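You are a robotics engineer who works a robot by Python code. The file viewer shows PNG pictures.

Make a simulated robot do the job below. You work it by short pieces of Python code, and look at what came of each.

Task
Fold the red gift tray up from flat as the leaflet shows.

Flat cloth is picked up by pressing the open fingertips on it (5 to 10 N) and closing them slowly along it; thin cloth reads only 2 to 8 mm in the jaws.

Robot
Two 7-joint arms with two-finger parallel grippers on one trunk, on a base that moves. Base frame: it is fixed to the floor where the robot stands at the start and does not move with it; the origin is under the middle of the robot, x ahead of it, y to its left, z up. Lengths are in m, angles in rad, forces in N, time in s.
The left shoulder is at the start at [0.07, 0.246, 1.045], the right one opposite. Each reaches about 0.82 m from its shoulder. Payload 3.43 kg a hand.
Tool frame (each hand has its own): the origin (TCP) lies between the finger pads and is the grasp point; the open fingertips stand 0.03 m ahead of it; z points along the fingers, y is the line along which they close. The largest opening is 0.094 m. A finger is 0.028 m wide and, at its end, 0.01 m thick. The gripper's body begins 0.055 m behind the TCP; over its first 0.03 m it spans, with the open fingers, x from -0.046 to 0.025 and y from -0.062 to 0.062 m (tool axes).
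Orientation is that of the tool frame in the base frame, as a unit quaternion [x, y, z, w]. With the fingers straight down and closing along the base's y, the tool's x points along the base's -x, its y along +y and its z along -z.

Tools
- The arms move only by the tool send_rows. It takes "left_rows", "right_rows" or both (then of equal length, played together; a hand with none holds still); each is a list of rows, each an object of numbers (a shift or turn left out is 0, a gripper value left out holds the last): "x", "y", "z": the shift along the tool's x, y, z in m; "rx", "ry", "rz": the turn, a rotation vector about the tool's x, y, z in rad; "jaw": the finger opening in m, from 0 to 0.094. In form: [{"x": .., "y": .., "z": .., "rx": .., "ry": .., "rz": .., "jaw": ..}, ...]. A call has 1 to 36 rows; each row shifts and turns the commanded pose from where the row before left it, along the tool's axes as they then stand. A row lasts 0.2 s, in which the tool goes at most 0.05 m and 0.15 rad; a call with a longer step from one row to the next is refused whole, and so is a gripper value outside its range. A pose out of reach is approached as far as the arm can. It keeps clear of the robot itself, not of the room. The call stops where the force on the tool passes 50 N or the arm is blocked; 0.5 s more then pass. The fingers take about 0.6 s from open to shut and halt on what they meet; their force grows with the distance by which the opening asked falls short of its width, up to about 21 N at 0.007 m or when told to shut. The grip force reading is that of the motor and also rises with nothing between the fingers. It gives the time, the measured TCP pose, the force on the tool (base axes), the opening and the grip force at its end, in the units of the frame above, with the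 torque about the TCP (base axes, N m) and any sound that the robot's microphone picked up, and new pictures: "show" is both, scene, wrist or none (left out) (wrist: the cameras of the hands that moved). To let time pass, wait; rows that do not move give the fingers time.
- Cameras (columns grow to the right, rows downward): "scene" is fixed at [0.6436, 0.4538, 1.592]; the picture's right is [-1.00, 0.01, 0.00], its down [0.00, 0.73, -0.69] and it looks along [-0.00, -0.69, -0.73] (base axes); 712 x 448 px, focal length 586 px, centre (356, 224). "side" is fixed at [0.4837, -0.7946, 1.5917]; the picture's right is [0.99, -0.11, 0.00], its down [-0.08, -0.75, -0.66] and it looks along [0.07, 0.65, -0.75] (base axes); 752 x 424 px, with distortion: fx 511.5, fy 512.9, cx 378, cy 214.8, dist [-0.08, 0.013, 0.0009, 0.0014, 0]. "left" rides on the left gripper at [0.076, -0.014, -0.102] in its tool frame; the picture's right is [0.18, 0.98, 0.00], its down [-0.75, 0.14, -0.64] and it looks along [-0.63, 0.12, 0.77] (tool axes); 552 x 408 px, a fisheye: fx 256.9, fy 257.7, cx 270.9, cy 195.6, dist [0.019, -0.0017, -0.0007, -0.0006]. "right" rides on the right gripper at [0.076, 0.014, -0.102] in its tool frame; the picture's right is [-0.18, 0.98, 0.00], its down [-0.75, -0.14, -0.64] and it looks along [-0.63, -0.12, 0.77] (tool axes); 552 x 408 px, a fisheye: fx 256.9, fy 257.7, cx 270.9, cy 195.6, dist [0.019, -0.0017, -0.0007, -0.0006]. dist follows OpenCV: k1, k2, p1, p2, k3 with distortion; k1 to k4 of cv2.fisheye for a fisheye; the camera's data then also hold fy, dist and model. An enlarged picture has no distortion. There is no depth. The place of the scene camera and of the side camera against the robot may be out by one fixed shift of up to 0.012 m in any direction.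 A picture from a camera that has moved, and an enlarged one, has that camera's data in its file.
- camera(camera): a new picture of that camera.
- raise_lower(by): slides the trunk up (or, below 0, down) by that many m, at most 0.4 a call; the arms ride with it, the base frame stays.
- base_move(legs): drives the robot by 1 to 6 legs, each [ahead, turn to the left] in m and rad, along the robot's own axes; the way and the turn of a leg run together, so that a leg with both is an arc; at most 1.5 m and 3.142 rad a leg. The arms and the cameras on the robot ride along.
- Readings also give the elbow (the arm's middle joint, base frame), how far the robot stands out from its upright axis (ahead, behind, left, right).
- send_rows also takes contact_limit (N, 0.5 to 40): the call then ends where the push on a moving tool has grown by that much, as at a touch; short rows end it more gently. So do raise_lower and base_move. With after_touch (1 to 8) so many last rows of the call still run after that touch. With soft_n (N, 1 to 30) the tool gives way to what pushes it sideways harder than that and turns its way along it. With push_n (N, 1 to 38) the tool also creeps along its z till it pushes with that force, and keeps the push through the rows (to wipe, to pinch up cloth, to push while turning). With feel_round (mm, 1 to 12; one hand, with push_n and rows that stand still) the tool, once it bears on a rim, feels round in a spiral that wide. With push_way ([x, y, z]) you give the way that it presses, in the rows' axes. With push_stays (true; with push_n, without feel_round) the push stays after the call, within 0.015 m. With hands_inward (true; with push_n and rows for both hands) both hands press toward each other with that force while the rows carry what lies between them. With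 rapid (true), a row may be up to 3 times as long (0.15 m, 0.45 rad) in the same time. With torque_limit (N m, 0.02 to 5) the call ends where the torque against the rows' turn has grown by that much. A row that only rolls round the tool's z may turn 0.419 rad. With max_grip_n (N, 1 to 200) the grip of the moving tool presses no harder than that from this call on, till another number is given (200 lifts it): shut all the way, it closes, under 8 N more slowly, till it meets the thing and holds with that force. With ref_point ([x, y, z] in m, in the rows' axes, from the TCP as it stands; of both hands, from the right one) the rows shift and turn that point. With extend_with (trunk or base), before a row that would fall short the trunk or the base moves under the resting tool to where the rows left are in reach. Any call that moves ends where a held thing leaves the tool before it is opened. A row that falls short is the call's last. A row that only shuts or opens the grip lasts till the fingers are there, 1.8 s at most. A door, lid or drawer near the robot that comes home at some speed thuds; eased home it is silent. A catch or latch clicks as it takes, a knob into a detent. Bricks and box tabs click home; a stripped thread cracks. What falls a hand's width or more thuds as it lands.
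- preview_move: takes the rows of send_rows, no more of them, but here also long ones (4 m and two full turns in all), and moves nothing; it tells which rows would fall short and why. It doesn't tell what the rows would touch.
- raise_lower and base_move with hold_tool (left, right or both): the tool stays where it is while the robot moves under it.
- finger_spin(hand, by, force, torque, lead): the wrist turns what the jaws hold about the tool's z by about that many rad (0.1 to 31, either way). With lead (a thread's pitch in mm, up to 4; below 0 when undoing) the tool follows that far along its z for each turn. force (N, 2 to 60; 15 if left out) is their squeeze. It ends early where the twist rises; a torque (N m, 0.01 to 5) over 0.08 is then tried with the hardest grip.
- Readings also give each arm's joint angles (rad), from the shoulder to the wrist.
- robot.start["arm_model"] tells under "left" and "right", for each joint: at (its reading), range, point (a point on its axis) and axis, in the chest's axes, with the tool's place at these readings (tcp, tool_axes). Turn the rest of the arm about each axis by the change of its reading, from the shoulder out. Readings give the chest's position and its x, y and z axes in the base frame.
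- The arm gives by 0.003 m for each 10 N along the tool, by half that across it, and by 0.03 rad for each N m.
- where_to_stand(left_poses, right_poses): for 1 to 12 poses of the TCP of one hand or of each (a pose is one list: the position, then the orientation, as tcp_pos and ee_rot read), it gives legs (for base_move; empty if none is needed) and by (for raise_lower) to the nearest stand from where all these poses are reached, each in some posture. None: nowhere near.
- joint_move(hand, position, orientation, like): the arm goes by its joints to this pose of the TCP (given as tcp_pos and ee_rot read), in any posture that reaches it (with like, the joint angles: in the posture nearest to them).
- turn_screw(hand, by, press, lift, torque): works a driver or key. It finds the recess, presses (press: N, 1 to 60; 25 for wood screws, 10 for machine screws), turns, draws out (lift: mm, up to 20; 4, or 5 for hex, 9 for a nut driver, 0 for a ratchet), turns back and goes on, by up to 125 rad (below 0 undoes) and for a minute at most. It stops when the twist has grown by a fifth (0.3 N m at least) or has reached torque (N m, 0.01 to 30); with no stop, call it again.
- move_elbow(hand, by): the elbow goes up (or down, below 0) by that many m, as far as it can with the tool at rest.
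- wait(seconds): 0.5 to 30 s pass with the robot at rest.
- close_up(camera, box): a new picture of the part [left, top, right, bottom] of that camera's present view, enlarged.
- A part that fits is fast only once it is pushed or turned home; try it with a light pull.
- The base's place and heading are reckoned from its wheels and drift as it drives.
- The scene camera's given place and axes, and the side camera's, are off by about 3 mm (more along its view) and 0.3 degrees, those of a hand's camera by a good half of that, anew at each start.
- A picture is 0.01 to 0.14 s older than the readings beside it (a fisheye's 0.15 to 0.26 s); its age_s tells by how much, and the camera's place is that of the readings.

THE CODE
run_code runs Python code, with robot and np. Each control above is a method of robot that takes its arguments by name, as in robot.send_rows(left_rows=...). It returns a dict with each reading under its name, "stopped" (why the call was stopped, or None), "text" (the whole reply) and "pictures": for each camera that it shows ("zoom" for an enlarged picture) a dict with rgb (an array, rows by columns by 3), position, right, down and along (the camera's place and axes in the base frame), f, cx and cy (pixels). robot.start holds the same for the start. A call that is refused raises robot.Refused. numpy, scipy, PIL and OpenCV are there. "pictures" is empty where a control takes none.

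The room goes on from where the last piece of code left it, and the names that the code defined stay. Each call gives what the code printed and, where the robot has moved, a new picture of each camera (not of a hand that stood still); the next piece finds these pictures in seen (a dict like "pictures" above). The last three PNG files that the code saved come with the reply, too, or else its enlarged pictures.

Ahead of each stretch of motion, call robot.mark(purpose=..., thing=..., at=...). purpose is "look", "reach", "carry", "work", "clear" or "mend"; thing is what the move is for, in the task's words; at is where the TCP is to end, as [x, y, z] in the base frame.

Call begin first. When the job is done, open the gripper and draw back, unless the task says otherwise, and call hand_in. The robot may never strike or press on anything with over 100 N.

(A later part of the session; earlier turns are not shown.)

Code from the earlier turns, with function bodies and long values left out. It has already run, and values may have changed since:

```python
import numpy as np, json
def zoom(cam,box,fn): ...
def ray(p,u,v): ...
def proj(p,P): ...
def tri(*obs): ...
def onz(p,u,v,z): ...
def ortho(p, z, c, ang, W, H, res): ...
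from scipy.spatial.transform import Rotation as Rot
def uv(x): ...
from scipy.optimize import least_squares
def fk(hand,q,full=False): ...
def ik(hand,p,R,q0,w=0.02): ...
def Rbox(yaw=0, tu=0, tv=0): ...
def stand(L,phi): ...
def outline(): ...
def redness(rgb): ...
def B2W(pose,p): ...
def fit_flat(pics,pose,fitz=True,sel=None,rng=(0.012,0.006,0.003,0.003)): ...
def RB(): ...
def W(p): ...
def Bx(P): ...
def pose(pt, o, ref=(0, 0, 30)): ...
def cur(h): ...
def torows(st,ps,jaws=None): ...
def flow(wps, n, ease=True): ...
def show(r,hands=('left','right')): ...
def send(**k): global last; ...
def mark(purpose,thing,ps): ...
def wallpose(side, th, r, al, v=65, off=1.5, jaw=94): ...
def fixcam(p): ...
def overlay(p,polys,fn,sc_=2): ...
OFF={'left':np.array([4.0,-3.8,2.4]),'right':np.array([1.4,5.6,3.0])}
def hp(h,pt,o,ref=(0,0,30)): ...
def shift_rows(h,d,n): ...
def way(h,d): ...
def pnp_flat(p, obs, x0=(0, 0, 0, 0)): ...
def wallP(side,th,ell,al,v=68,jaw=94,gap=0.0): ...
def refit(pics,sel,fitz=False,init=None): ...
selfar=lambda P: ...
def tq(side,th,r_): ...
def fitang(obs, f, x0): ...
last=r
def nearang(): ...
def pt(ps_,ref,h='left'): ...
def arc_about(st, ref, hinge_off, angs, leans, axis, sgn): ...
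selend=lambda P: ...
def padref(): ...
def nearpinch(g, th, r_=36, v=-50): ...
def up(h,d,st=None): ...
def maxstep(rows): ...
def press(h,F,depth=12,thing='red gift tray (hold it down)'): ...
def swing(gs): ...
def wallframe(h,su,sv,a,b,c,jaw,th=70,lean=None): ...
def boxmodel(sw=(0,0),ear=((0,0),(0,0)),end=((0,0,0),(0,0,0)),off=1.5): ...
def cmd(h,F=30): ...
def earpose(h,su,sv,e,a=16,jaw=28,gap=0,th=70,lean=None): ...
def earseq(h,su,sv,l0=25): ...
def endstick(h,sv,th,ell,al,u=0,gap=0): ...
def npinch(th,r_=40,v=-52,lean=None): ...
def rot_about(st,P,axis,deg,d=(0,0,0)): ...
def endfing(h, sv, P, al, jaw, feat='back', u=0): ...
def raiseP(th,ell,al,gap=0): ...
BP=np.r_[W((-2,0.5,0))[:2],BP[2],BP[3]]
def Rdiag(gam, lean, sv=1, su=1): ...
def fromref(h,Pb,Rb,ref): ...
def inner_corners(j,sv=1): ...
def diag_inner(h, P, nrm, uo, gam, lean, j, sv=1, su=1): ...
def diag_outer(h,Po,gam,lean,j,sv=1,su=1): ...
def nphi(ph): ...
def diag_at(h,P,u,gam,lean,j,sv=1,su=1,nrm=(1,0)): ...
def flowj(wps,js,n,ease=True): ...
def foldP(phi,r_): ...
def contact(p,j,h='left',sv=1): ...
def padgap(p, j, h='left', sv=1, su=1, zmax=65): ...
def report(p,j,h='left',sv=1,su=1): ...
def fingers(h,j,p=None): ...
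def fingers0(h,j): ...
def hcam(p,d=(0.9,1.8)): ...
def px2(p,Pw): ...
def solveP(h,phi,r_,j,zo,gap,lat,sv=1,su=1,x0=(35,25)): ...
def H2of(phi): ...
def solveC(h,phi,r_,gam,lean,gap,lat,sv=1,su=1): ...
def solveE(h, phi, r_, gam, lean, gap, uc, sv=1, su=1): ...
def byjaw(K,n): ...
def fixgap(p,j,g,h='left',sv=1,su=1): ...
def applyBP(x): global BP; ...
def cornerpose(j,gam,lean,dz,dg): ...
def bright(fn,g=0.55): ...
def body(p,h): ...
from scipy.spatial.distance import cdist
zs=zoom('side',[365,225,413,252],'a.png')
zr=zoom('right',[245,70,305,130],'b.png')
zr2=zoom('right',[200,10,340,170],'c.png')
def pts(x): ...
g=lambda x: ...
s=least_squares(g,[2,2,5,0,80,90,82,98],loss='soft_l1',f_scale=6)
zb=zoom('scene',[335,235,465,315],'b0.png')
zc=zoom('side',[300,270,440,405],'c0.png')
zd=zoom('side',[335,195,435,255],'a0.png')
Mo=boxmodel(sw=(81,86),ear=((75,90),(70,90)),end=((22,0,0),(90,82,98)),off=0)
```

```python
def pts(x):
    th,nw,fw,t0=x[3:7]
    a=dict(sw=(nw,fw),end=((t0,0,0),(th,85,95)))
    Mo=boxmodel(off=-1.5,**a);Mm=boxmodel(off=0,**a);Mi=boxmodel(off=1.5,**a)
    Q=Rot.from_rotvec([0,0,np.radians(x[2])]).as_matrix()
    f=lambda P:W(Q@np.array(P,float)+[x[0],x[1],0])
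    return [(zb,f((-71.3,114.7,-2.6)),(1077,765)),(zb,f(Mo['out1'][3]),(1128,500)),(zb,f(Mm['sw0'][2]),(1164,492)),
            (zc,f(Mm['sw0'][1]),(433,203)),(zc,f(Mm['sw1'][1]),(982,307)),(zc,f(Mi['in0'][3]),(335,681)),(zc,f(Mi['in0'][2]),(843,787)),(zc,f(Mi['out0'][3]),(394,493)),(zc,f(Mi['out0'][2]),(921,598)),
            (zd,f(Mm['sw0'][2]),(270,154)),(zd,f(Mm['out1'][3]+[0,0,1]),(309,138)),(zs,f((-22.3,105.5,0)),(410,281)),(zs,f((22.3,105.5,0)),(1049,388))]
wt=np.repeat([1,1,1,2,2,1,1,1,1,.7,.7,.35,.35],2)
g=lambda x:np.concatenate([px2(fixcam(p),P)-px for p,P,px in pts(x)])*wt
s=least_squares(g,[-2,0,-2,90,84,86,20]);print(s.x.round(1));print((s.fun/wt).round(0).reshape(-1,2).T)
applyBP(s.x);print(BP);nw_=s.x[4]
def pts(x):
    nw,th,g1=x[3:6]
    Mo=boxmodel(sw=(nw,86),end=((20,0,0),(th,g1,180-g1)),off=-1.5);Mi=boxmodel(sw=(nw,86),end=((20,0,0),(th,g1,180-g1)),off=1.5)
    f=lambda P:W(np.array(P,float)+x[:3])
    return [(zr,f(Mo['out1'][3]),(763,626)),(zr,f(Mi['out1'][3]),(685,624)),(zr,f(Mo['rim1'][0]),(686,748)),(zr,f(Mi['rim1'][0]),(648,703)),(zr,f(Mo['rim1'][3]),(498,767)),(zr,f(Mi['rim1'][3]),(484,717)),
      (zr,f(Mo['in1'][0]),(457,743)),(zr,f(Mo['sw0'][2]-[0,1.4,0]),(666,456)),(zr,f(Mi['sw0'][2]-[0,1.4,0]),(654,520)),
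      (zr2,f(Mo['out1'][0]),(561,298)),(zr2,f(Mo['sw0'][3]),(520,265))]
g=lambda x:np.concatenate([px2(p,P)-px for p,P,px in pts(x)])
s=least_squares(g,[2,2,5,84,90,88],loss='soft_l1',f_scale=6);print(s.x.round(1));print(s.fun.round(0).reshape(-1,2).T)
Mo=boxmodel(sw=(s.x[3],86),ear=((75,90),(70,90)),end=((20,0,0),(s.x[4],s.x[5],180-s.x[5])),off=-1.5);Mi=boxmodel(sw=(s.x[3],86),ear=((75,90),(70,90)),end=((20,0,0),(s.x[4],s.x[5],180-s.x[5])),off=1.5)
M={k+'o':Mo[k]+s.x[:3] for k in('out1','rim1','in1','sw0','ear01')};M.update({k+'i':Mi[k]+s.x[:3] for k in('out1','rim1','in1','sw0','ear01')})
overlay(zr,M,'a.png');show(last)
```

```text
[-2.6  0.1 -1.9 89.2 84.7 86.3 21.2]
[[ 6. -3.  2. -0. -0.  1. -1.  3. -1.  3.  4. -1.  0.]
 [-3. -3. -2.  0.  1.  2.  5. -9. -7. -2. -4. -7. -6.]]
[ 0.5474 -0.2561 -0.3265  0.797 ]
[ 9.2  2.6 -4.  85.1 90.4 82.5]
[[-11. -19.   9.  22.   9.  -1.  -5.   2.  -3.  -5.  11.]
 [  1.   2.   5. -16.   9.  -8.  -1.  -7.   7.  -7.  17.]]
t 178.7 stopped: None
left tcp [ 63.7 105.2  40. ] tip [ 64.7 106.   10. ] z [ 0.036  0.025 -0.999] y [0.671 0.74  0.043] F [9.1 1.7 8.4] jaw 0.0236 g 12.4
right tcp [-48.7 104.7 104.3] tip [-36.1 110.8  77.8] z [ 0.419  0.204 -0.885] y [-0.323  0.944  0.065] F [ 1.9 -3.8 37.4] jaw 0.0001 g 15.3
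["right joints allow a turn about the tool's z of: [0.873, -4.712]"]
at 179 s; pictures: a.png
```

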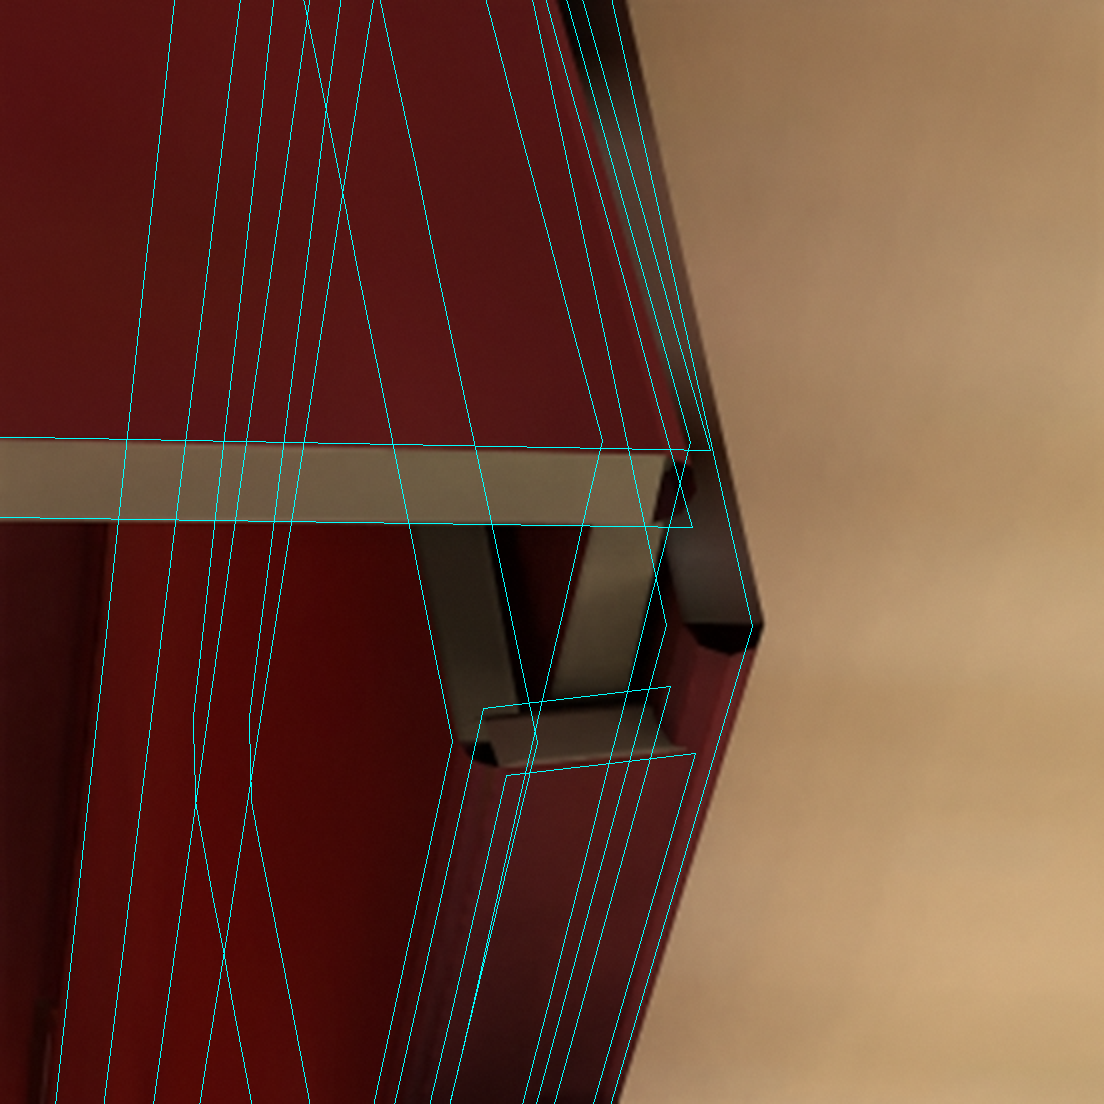

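```python
print(last['text']);print([k for k in last.keys()])
import sys
try:
    print([a for a in dir(robot) if not a.startswith('__')])
except Exception as e: print(e)
```

```text
t: 178.7
left_tcp_pos: [0.6415, -0.1768, 0.837]
left_ee_rot: [0.507, 0.862, 0.016, 0.015]
left_ft_force: [9.2, -1.3, 8.4]
left_moment: [-0.27, 0.31, 0.04]
left_grip_width: 0.0236
left_grasp_force: 12.4
left_joint angles: [2.3, 0.126, 0.586, 1.653, -0.44, -1.044, 0.497]
left_elbow: [0.5289, 0.0786, 1.2183]
right_tcp_pos: [0.5349, -0.1413, 0.9013]
right_ee_rot: [0.006, 0.971, 0.032, 0.238]
right_ft_force: [0.6, -4.2, 37.4]
right_moment: [-0.06, -0.08, 0.01]
right_grip_width: 0.0001
right_grasp_force: 15.3
right_joint angles: [2.775, -0.168, 0.82, 2.058, -0.745, -0.391, 1.197]
right_elbow: [0.2401, -0.2745, 1.2997]
right joints allow a turn about the tool's z of: [0.873, -4.712]
trunk travel left (down, up): [-0.623, 0.217]
robot x, y, heading: [0.1383, -0.0313, -0.451]
stands out: [0.563, 0.272, 0.332, 0.31]
chest position: [0.1406, -0.0327, 1.044]
chest axes: [[0.9004, -0.4352, 0.0022], [0.4352, 0.9004, 0.0008], [-0.0024, 0.0002, 1.0]]
['stopped', 'text', 't', 'left_tcp_pos', 'left_ee_rot', 'left_ft_force', 'left_moment', 'left_grip_width', 'left_grasp_force', 'left_joint angles', 'left_elbow', 'right_tcp_pos', 'right_ee_rot', 'right_ft_force', 'right_moment', 'right_grip_width', 'right_grasp_force', 'right_joint angles', 'right_elbow', "right joints allow a turn about the tool's z of", 'trunk travel left (down, up)', 'robot x, y, heading', 'stands out', 'chest position', 'chest axes', 'pictures']
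['Refused', '_answer', '_n', 'start']
at 179 s; pictures: none, as the robot has not moved
```

```python
LOG=[]
KNOWN=('t','tcp_pos','ee_rot','ft_force','moment','grip_width','grasp_force','joint angles','elbow','mean force','trunk travel left (down, up)','robot x, y, heading','stands out','chest position','chest axes')
def extra(r):
    out=[]
    for l in r['text'].split('\n'):
        k=l.split(':')[0]
        if k.startswith('left_'): k=k[5:]
        if k.startswith('right_'): k=k[6:]
        if k not in KNOWN and 'joints allow' not in k: out.append(l)
    return out
def show(r,hands=('left','right')):
    print('t',r['t'],'stopped:',r['stopped'])
    for h in hands:
        p,R=cur(h);Rb=RB().T@R
        print(h,'tcp',Bx(p).round(1),'tip',Bx(p+R[:,2]*0.03).round(1),'z',Rb[:,2].round(3),'y',Rb[:,1].round(3),'F',(RB().T@np.array(r[h+'_ft_force'])).round(1),'jaw',r[h+'_grip_width'],'g',r[h+'_grasp_force'])
    print('EXTRA',extra(r))
def send(**k):
    global last
    r=robot.send_rows(**k);last=r;LOG.append(r['text']);show(r);return r
zq=zoom('right',[236,112,266,142],'a.png');bright('a.png',0.5)
print(Bx(zq['position']).round(1))
zs2=zoom('side',[362,226,386,240],'b.png');bright('b.png',0.5)
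```

```text
[-162.    75.8  160.1]
at 179 s; pictures: a.png, b.png
```

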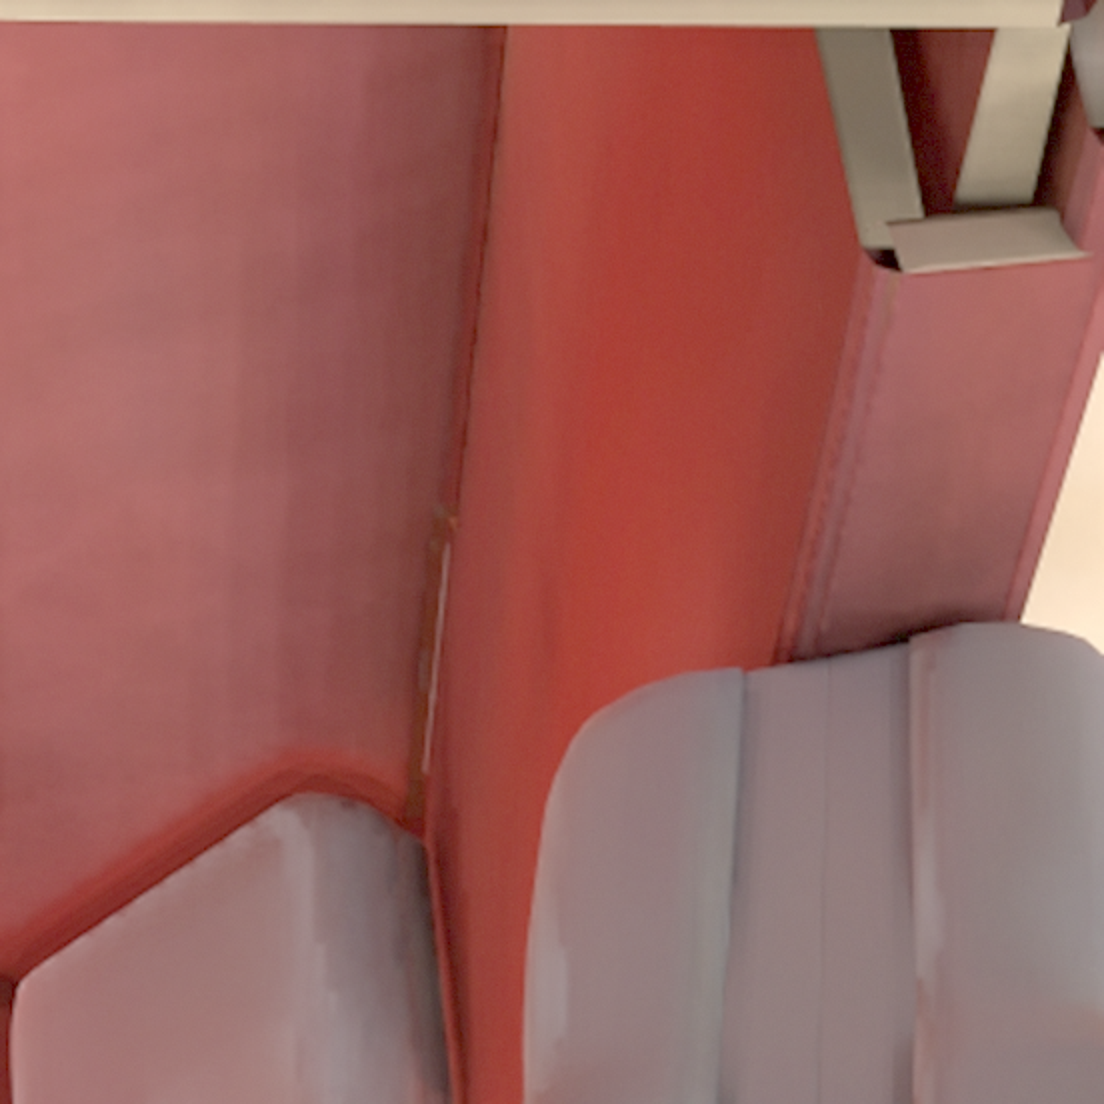

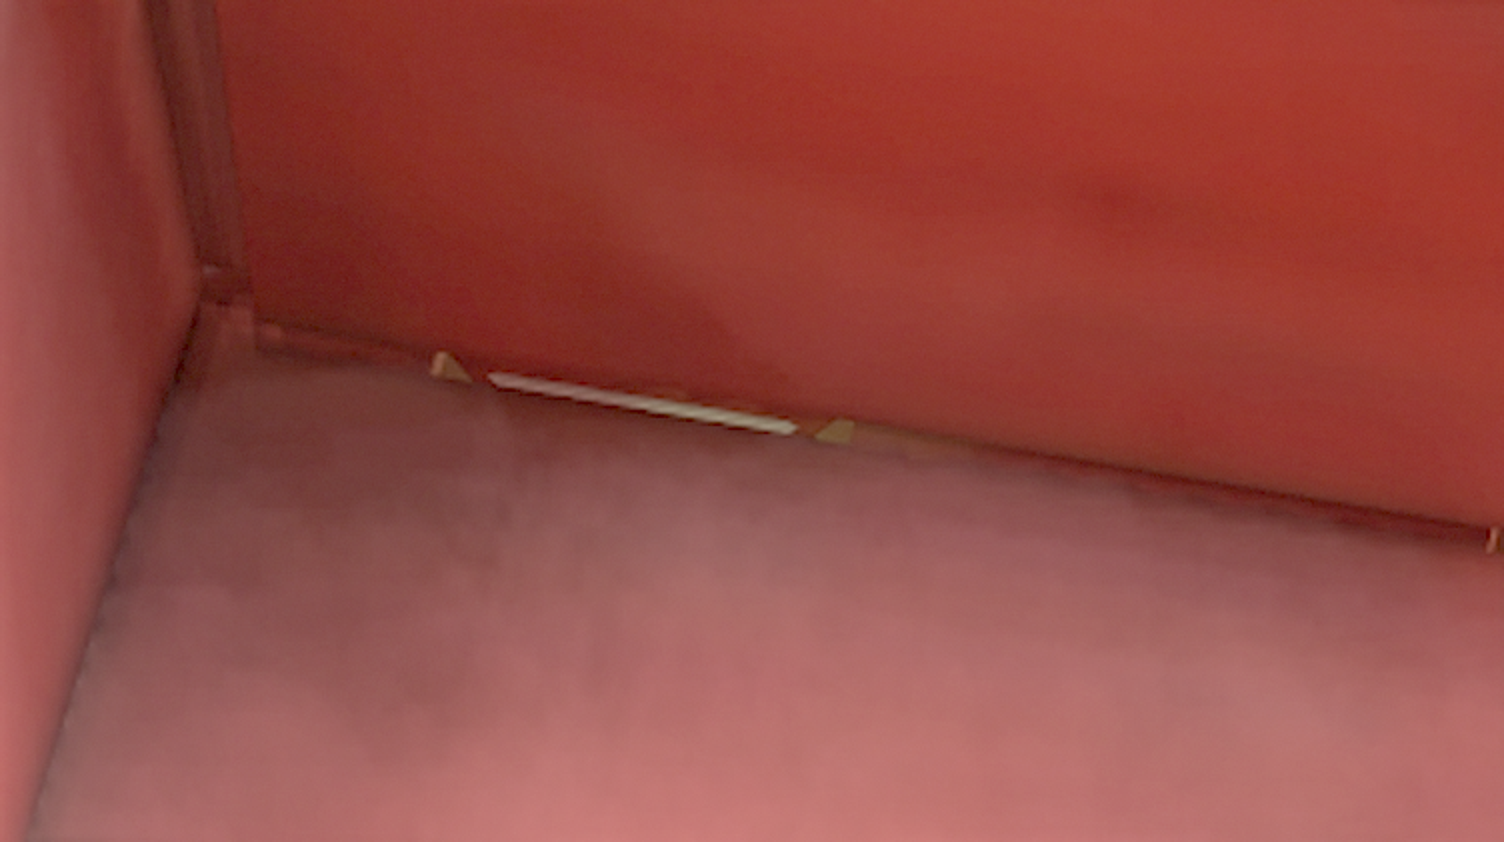

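```python
mark('clear','top of the left inner wall of the red gift tray',up('right',(0,0,8)))
r=send(right_rows=shift_rows('right',(0,0,22),4))
zs=zoom('side',[365,225,413,252],'a.png');bright('a.png')
zr=zoom('right',[245,70,305,130],'b.png');bright('b.png',0.7)
```

```text
t 180.4 stopped: None
left tcp [ 62.5 104.7  40.3] tip [ 63.5 105.4  10.3] z [ 0.034  0.024 -0.999] y [0.671 0.74  0.04 ] F [3.6 0.6 9.6] jaw 0.0235 g 12.3
right tcp [-50.9 104.8 109. ] tip [-38.8 110.7  82.2] z [ 0.405  0.198 -0.892] y [-0.324  0.944  0.063] F [-0.2  0.5  0. ] jaw 0.0001 g 15.2
EXTRA []
at 180 s; pictures: scene, right, side, a.png, b.png
```

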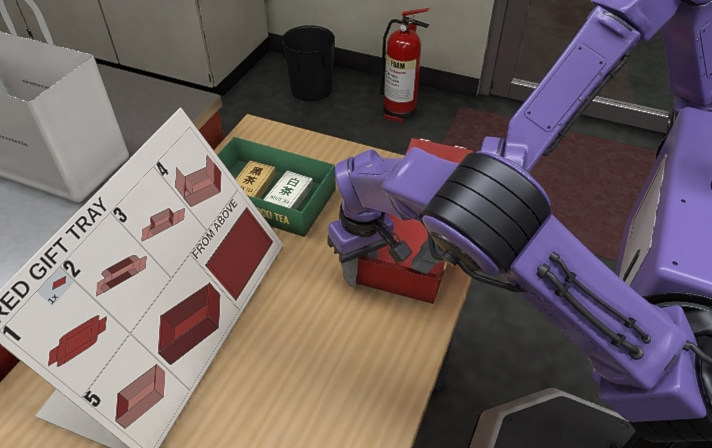

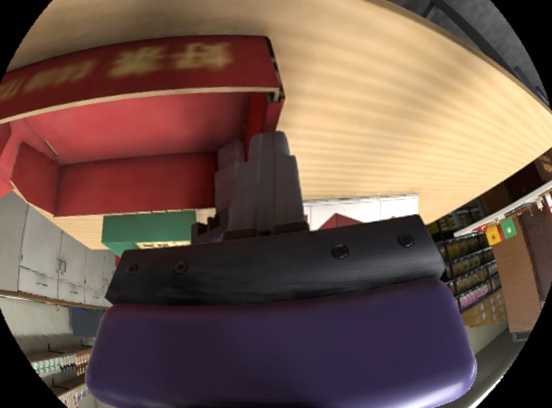

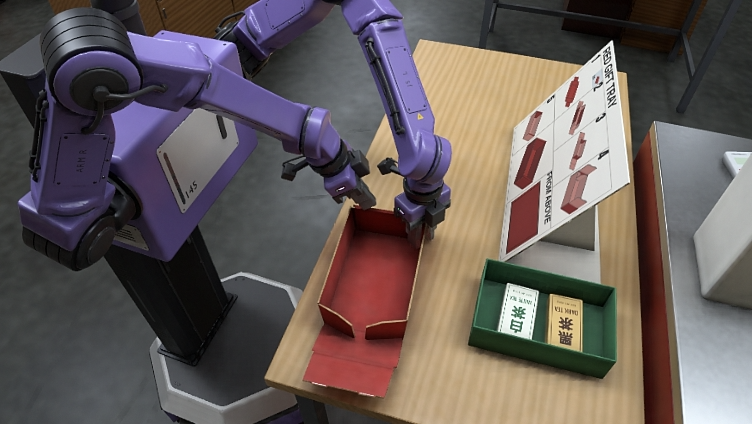

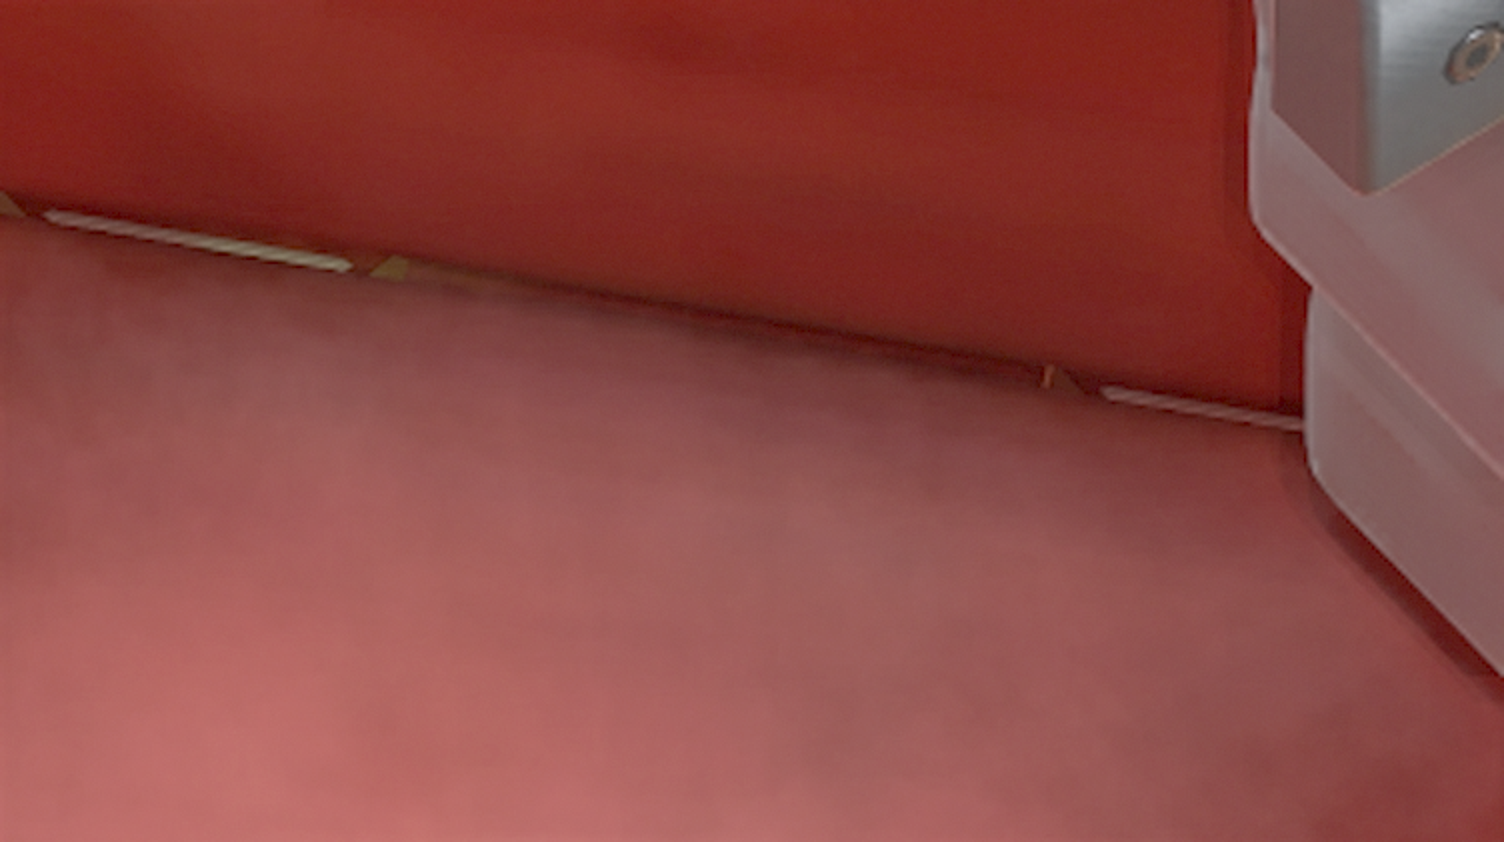

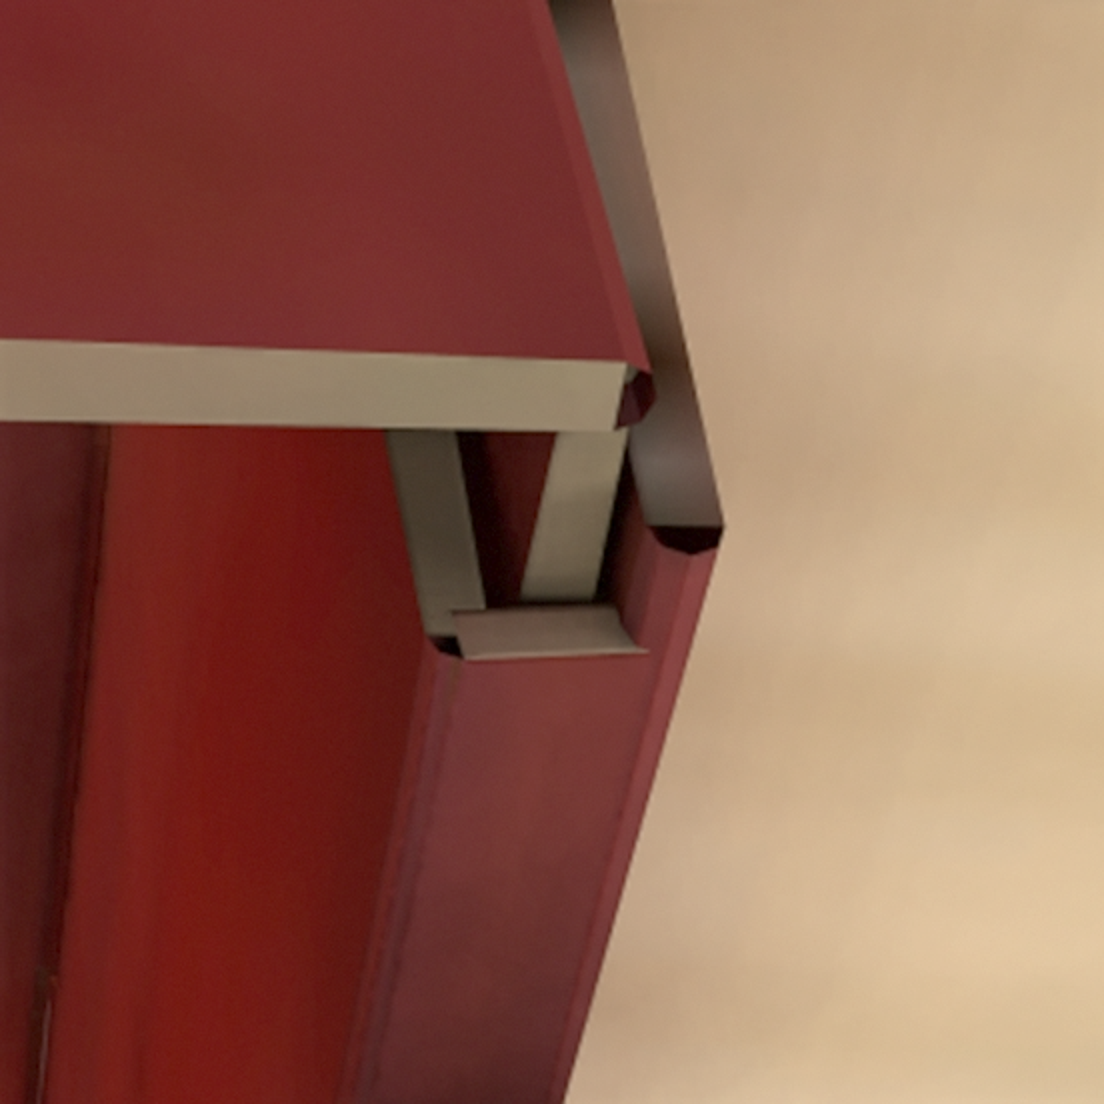

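```python
st=cur('right');Pe=pt(st,(13,0,30),'right')+OFF['right'];print(Pe.round(1))
p1=rot_about(st,Pe,(1,0,0),7,(0,-0.3,-0.5));p2=rot_about(st,Pe,(1,0,0),13,(0,-0.5,-2))
print((RB().T@p2[1]).round(2))
ps=[p1,p2]+[up('right',(0,0,-z),p2) for z in np.cumsum([2,2,2,2,2,2,2])]
rows=torows(st,ps);pv=robot.preview_move(right_rows=rows)['text'];print(pv,maxstep(rows),(cdist(body(ps[-1],'right'),body(cur('left'),'left')).min()*1000).round(0))
if 'every row' in pv:
    mark('work','top of the left inner wall of the red gift tray (press the tabs home)',ps[3])
    r=send(right_rows=rows,contact_limit=28)
    zs=zoom('side',[365,225,413,252],'a.png');bright('a.png')
    zr=zoom('right',[236,90,296,150],'b.png');bright('b.png',0.7)
```

```text
[-49.9 107.3  76.4]
[[-0.85 -0.32  0.41]
 [-0.16  0.91  0.39]
 [-0.49  0.27 -0.82]]
every row is in reach (np.float64(0.0044), np.float64(0.122)) 21.0
t 182.6 stopped: None
left tcp [ 62.4 104.7  40.2] tip [ 63.4 105.4  10.2] z [ 0.034  0.024 -0.999] y [0.67  0.741 0.04 ] F [6.6 0.5 8.4] jaw 0.0234 g 11.9
right tcp [-50.1  95.8 102.5] tip [-37.6 107.8  78. ] z [ 0.416  0.4   -0.817] y [-0.326  0.904  0.277] F [ 0.6 -1.9 20.3] jaw 0.0001 g 15.3
EXTRA []
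at 183 s; pictures: scene, right, side, a.png, b.png
```

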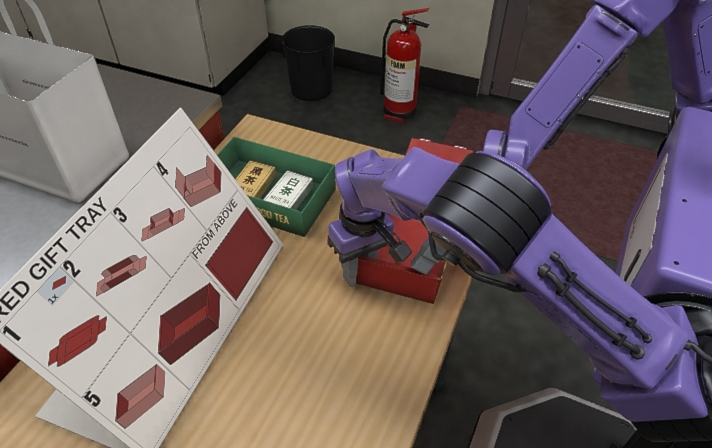

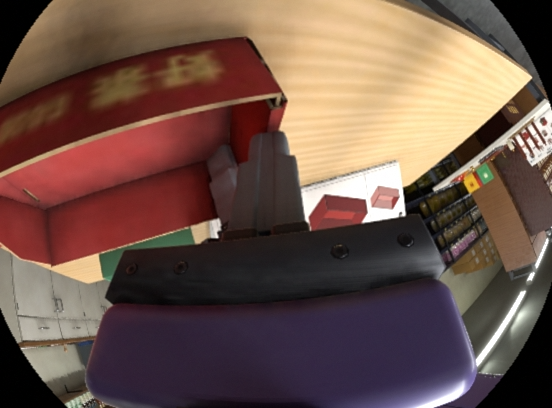

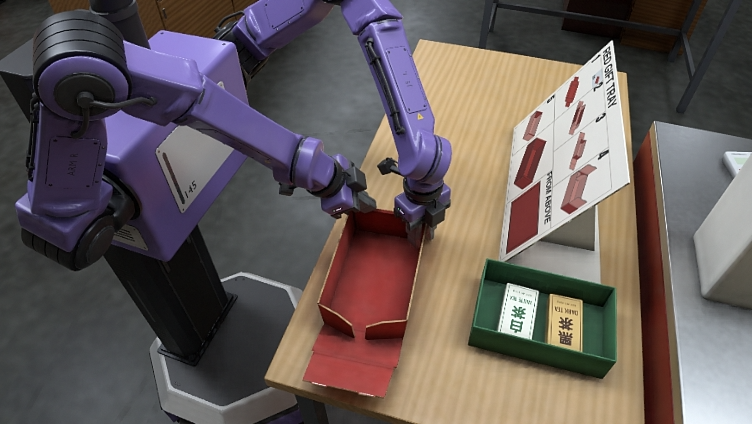

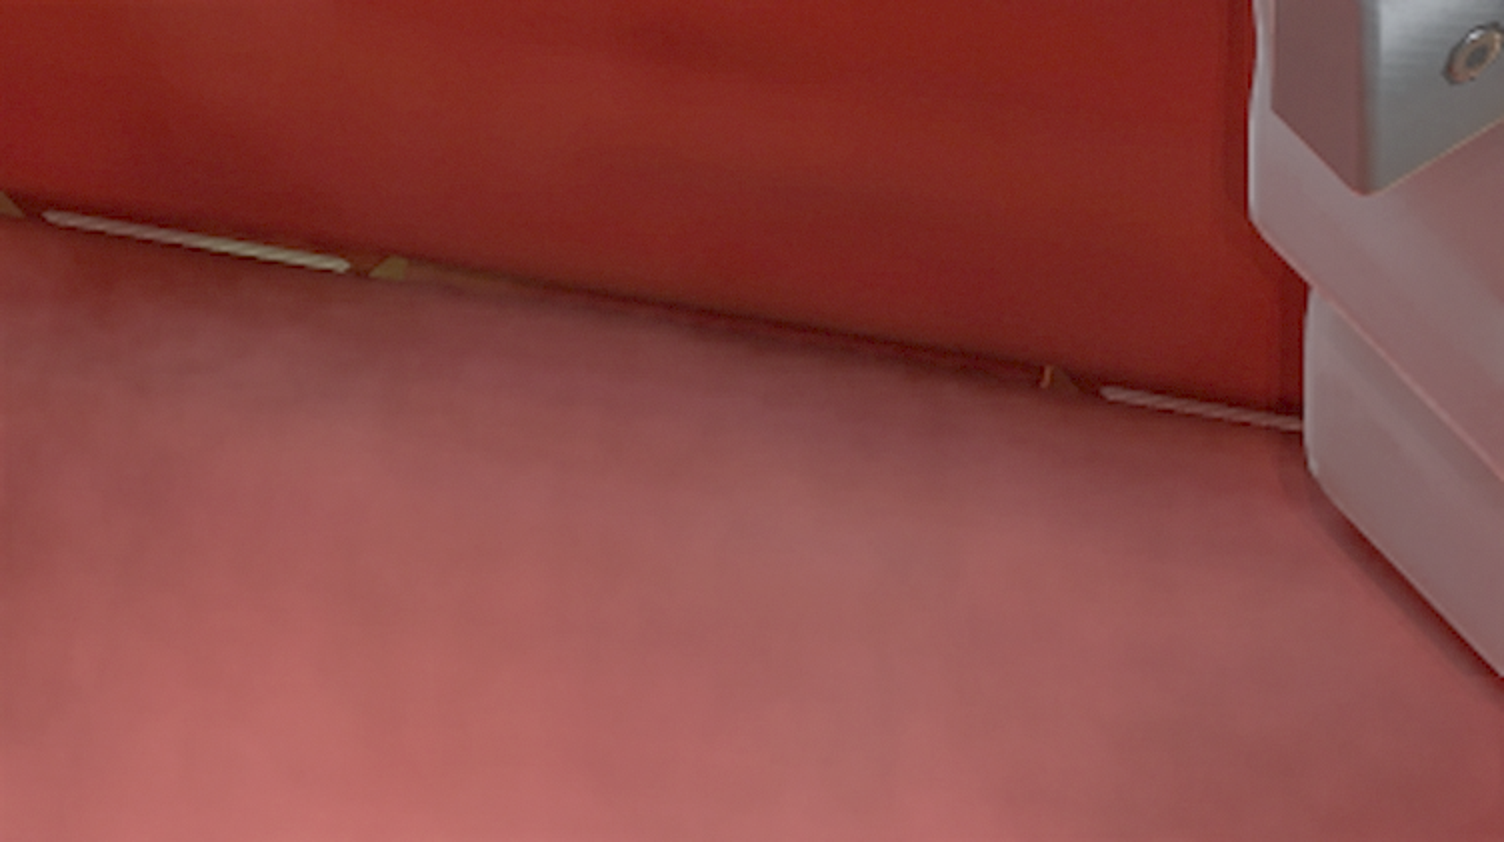

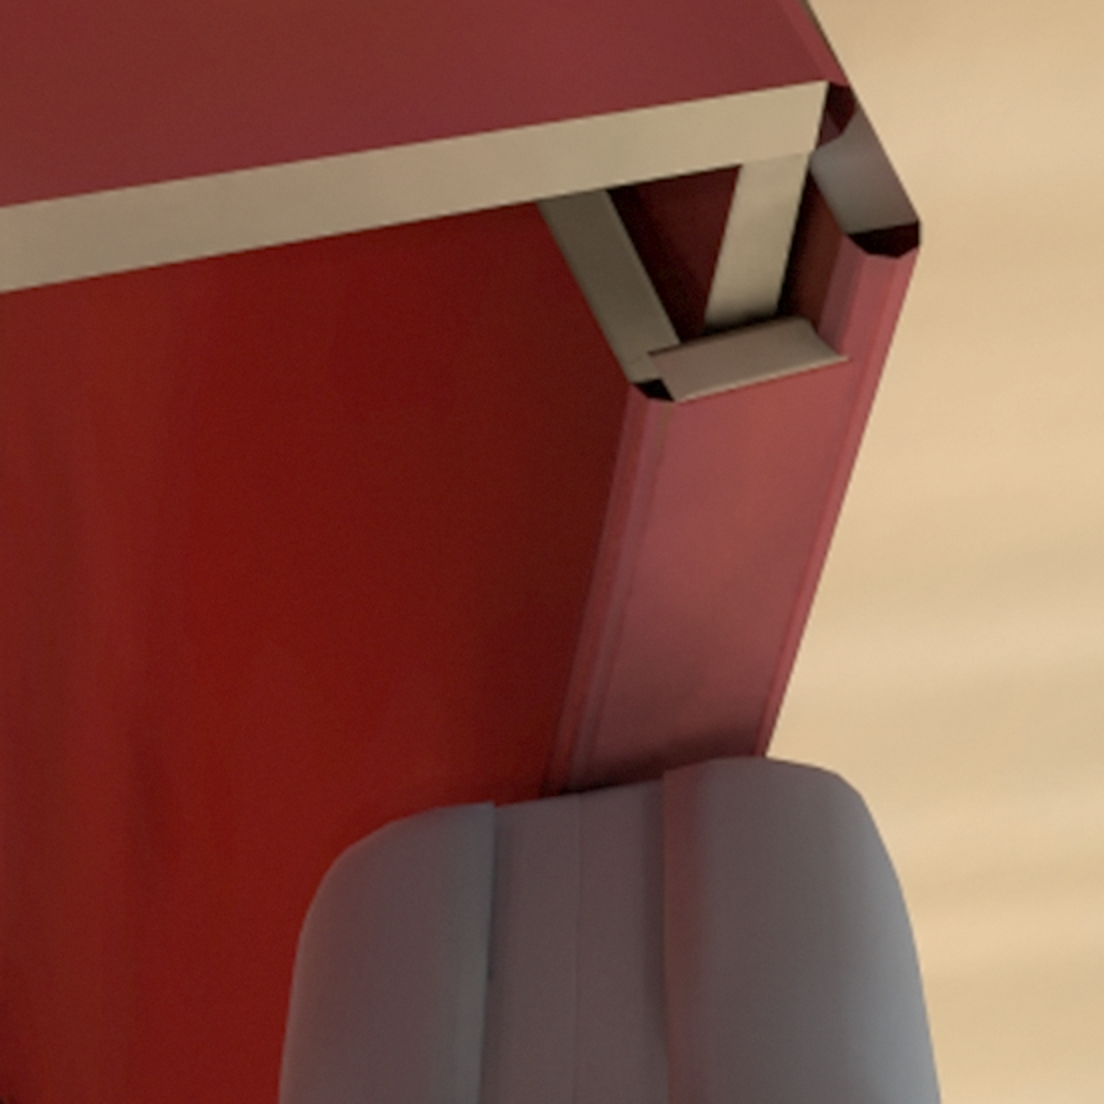

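```python
r=send(right_rows=shift_rows('right',(0,0,-5),3),contact_limit=14)
zs=zoom('side',[365,225,413,252],'a.png');bright('a.png')
zr=zoom('right',[236,90,296,150],'b.png');bright('b.png',0.7)
```

```text
t 183.5 stopped: None
left tcp [ 62.4 104.7  40.2] tip [ 63.4 105.5  10.2] z [ 0.034  0.026 -0.999] y [0.671 0.74  0.042] F [7.8 1.  7.8] jaw 0.0236 g 12.4
right tcp [-50.4  95.7 102.3] tip [-37.8 107.7  77.9] z [ 0.419  0.403 -0.814] y [-0.327  0.903  0.278] F [ 0.6 -3.2 30.4] jaw 0.0001 g 15.2
EXTRA []
at 184 s; pictures: scene, side, a.png, b.png
```

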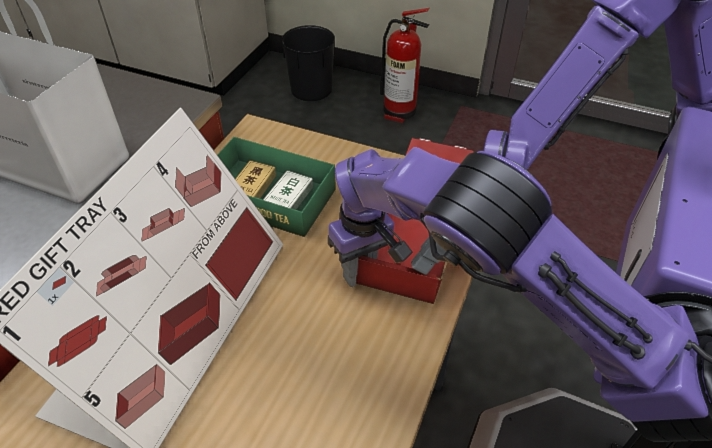

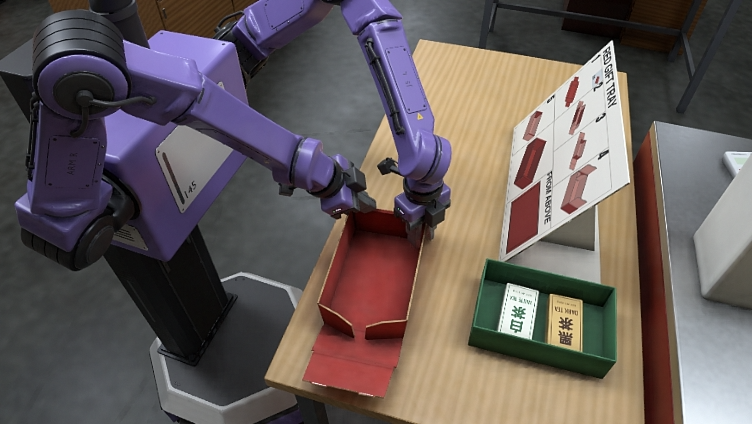

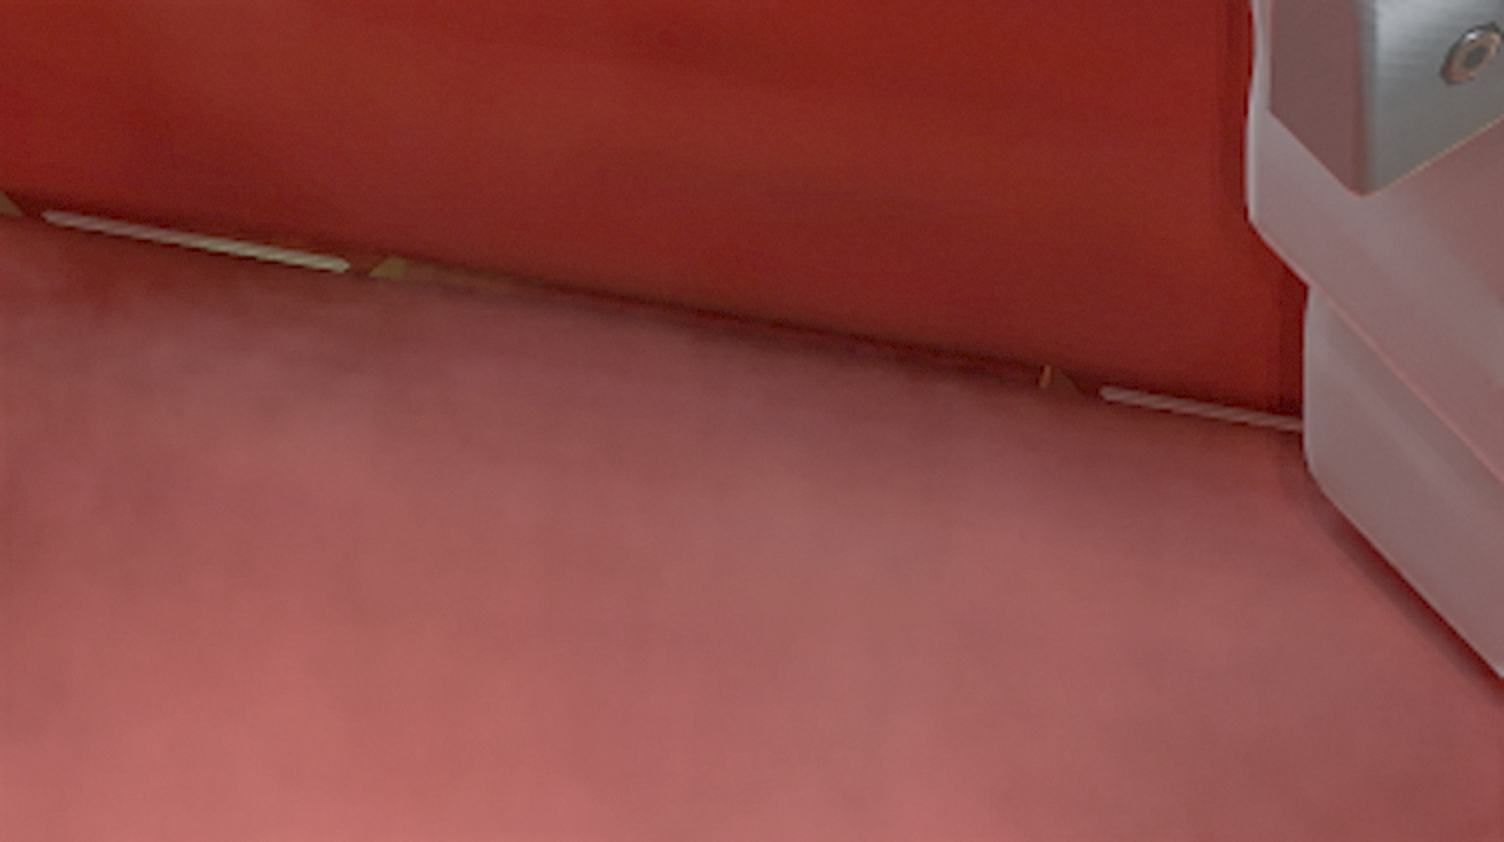

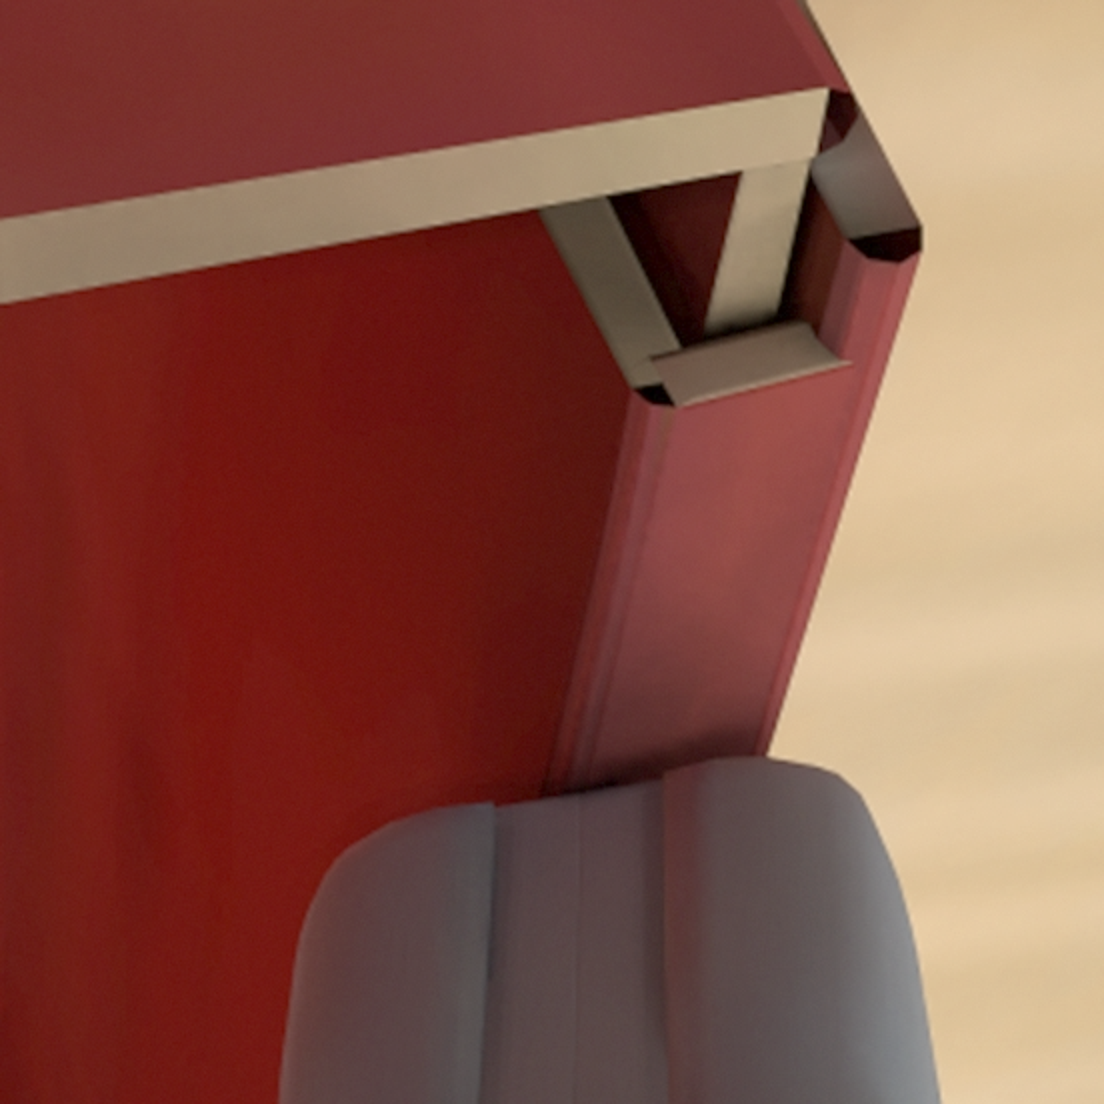

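```python
stR=up('right',(0,0,-5),ps[-1])
tgt=hp('right',(0,-146,39),(90,0,0))
wps=[stR,up('right',(0,0,12)),hp('right',(-30,60,100),(35,-16,-18)),hp('right',(-8,-60,100),(70,-5,-6)),hp('right',(0,-138,88),(90,0,0)),hp('right',(0,-146,66),(90,0,0)),tgt]
n=22;psR=flow(wps,n)
for p in psR: print(pt(p,(0,0,30),'right').round(0),end=' ')
rowsR=torows(stR,psR,[None]*8+[0.03,0.055,0.075,0.094]+[None]*(n-12));print(maxstep(rowsR))
rowsL=[{} for _ in range(n)]
uz=cur('left')[1].T@np.array([0,0,0.002])
for i in(n-5,n-4): rowsL[i]=dict(x=float(uz[0]),y=float(uz[1]),z=float(uz[2]))
rowsL[n-4]['jaw']=0.028;rowsL[n-3]['jaw']=0.036
pv=robot.preview_move(right_rows=rowsR,left_rows=rowsL)['text'];print(pv)
if 'every row' in pv:
    mark('reach','ears at the right end of the red gift tray',tgt)
    r=send(right_rows=rowsR,left_rows=rowsL);pR=tgt
    zs=zoom('side',[365,225,413,252],'a.png');bright('a.png')
    zd=zoom('side',[335,195,435,255],'b.png');zb=zoom('scene',[335,235,465,315],'c.png')
```

```text
[-40. 107.  69.] [-39. 106.  83.] [-39. 103.  89.] [-38.  96.  93.] [-36.  86.  97.] [-33.  73.  99.] [-30.  59. 100.] [-27.  45. 100.] [-24.  30. 100.] [-21.  14. 100.] [-18.  -3. 100.] [-15. -21. 100.] [-11. -40. 100.] [ -8. -58. 100.] [ -6. -77.  99.] [ -3. -97.  98.] [  -1. -115.   95.] [  -0. -130.   91.] [   0. -140.   85.] [   0. -146.   65.] [   0. -146.   50.] [   0. -146.   39.] (np.float64(0.0209), np.float64(0.101))
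every row is in reach
t 189.6 stopped: None
left tcp [ 60.9 104.5  39.6] tip [ 62.1 105.6   9.6] z [ 0.038  0.035 -0.999] y [0.671 0.74  0.051] F [ 0.4 -0.6  0.7] jaw 0.0358 g 0.0
right tcp [   4.3 -143.4   79.5] tip [   4.3 -143.4   49.5] z [-0.     0.003 -1.   ] y [-1.    -0.003  0.   ] F [-0.5 -0.1  0.1] jaw 0.0939 g 0.0
EXTRA []
at 190 s; pictures: scene, right, left, side, a.png, b.png, c.png
```

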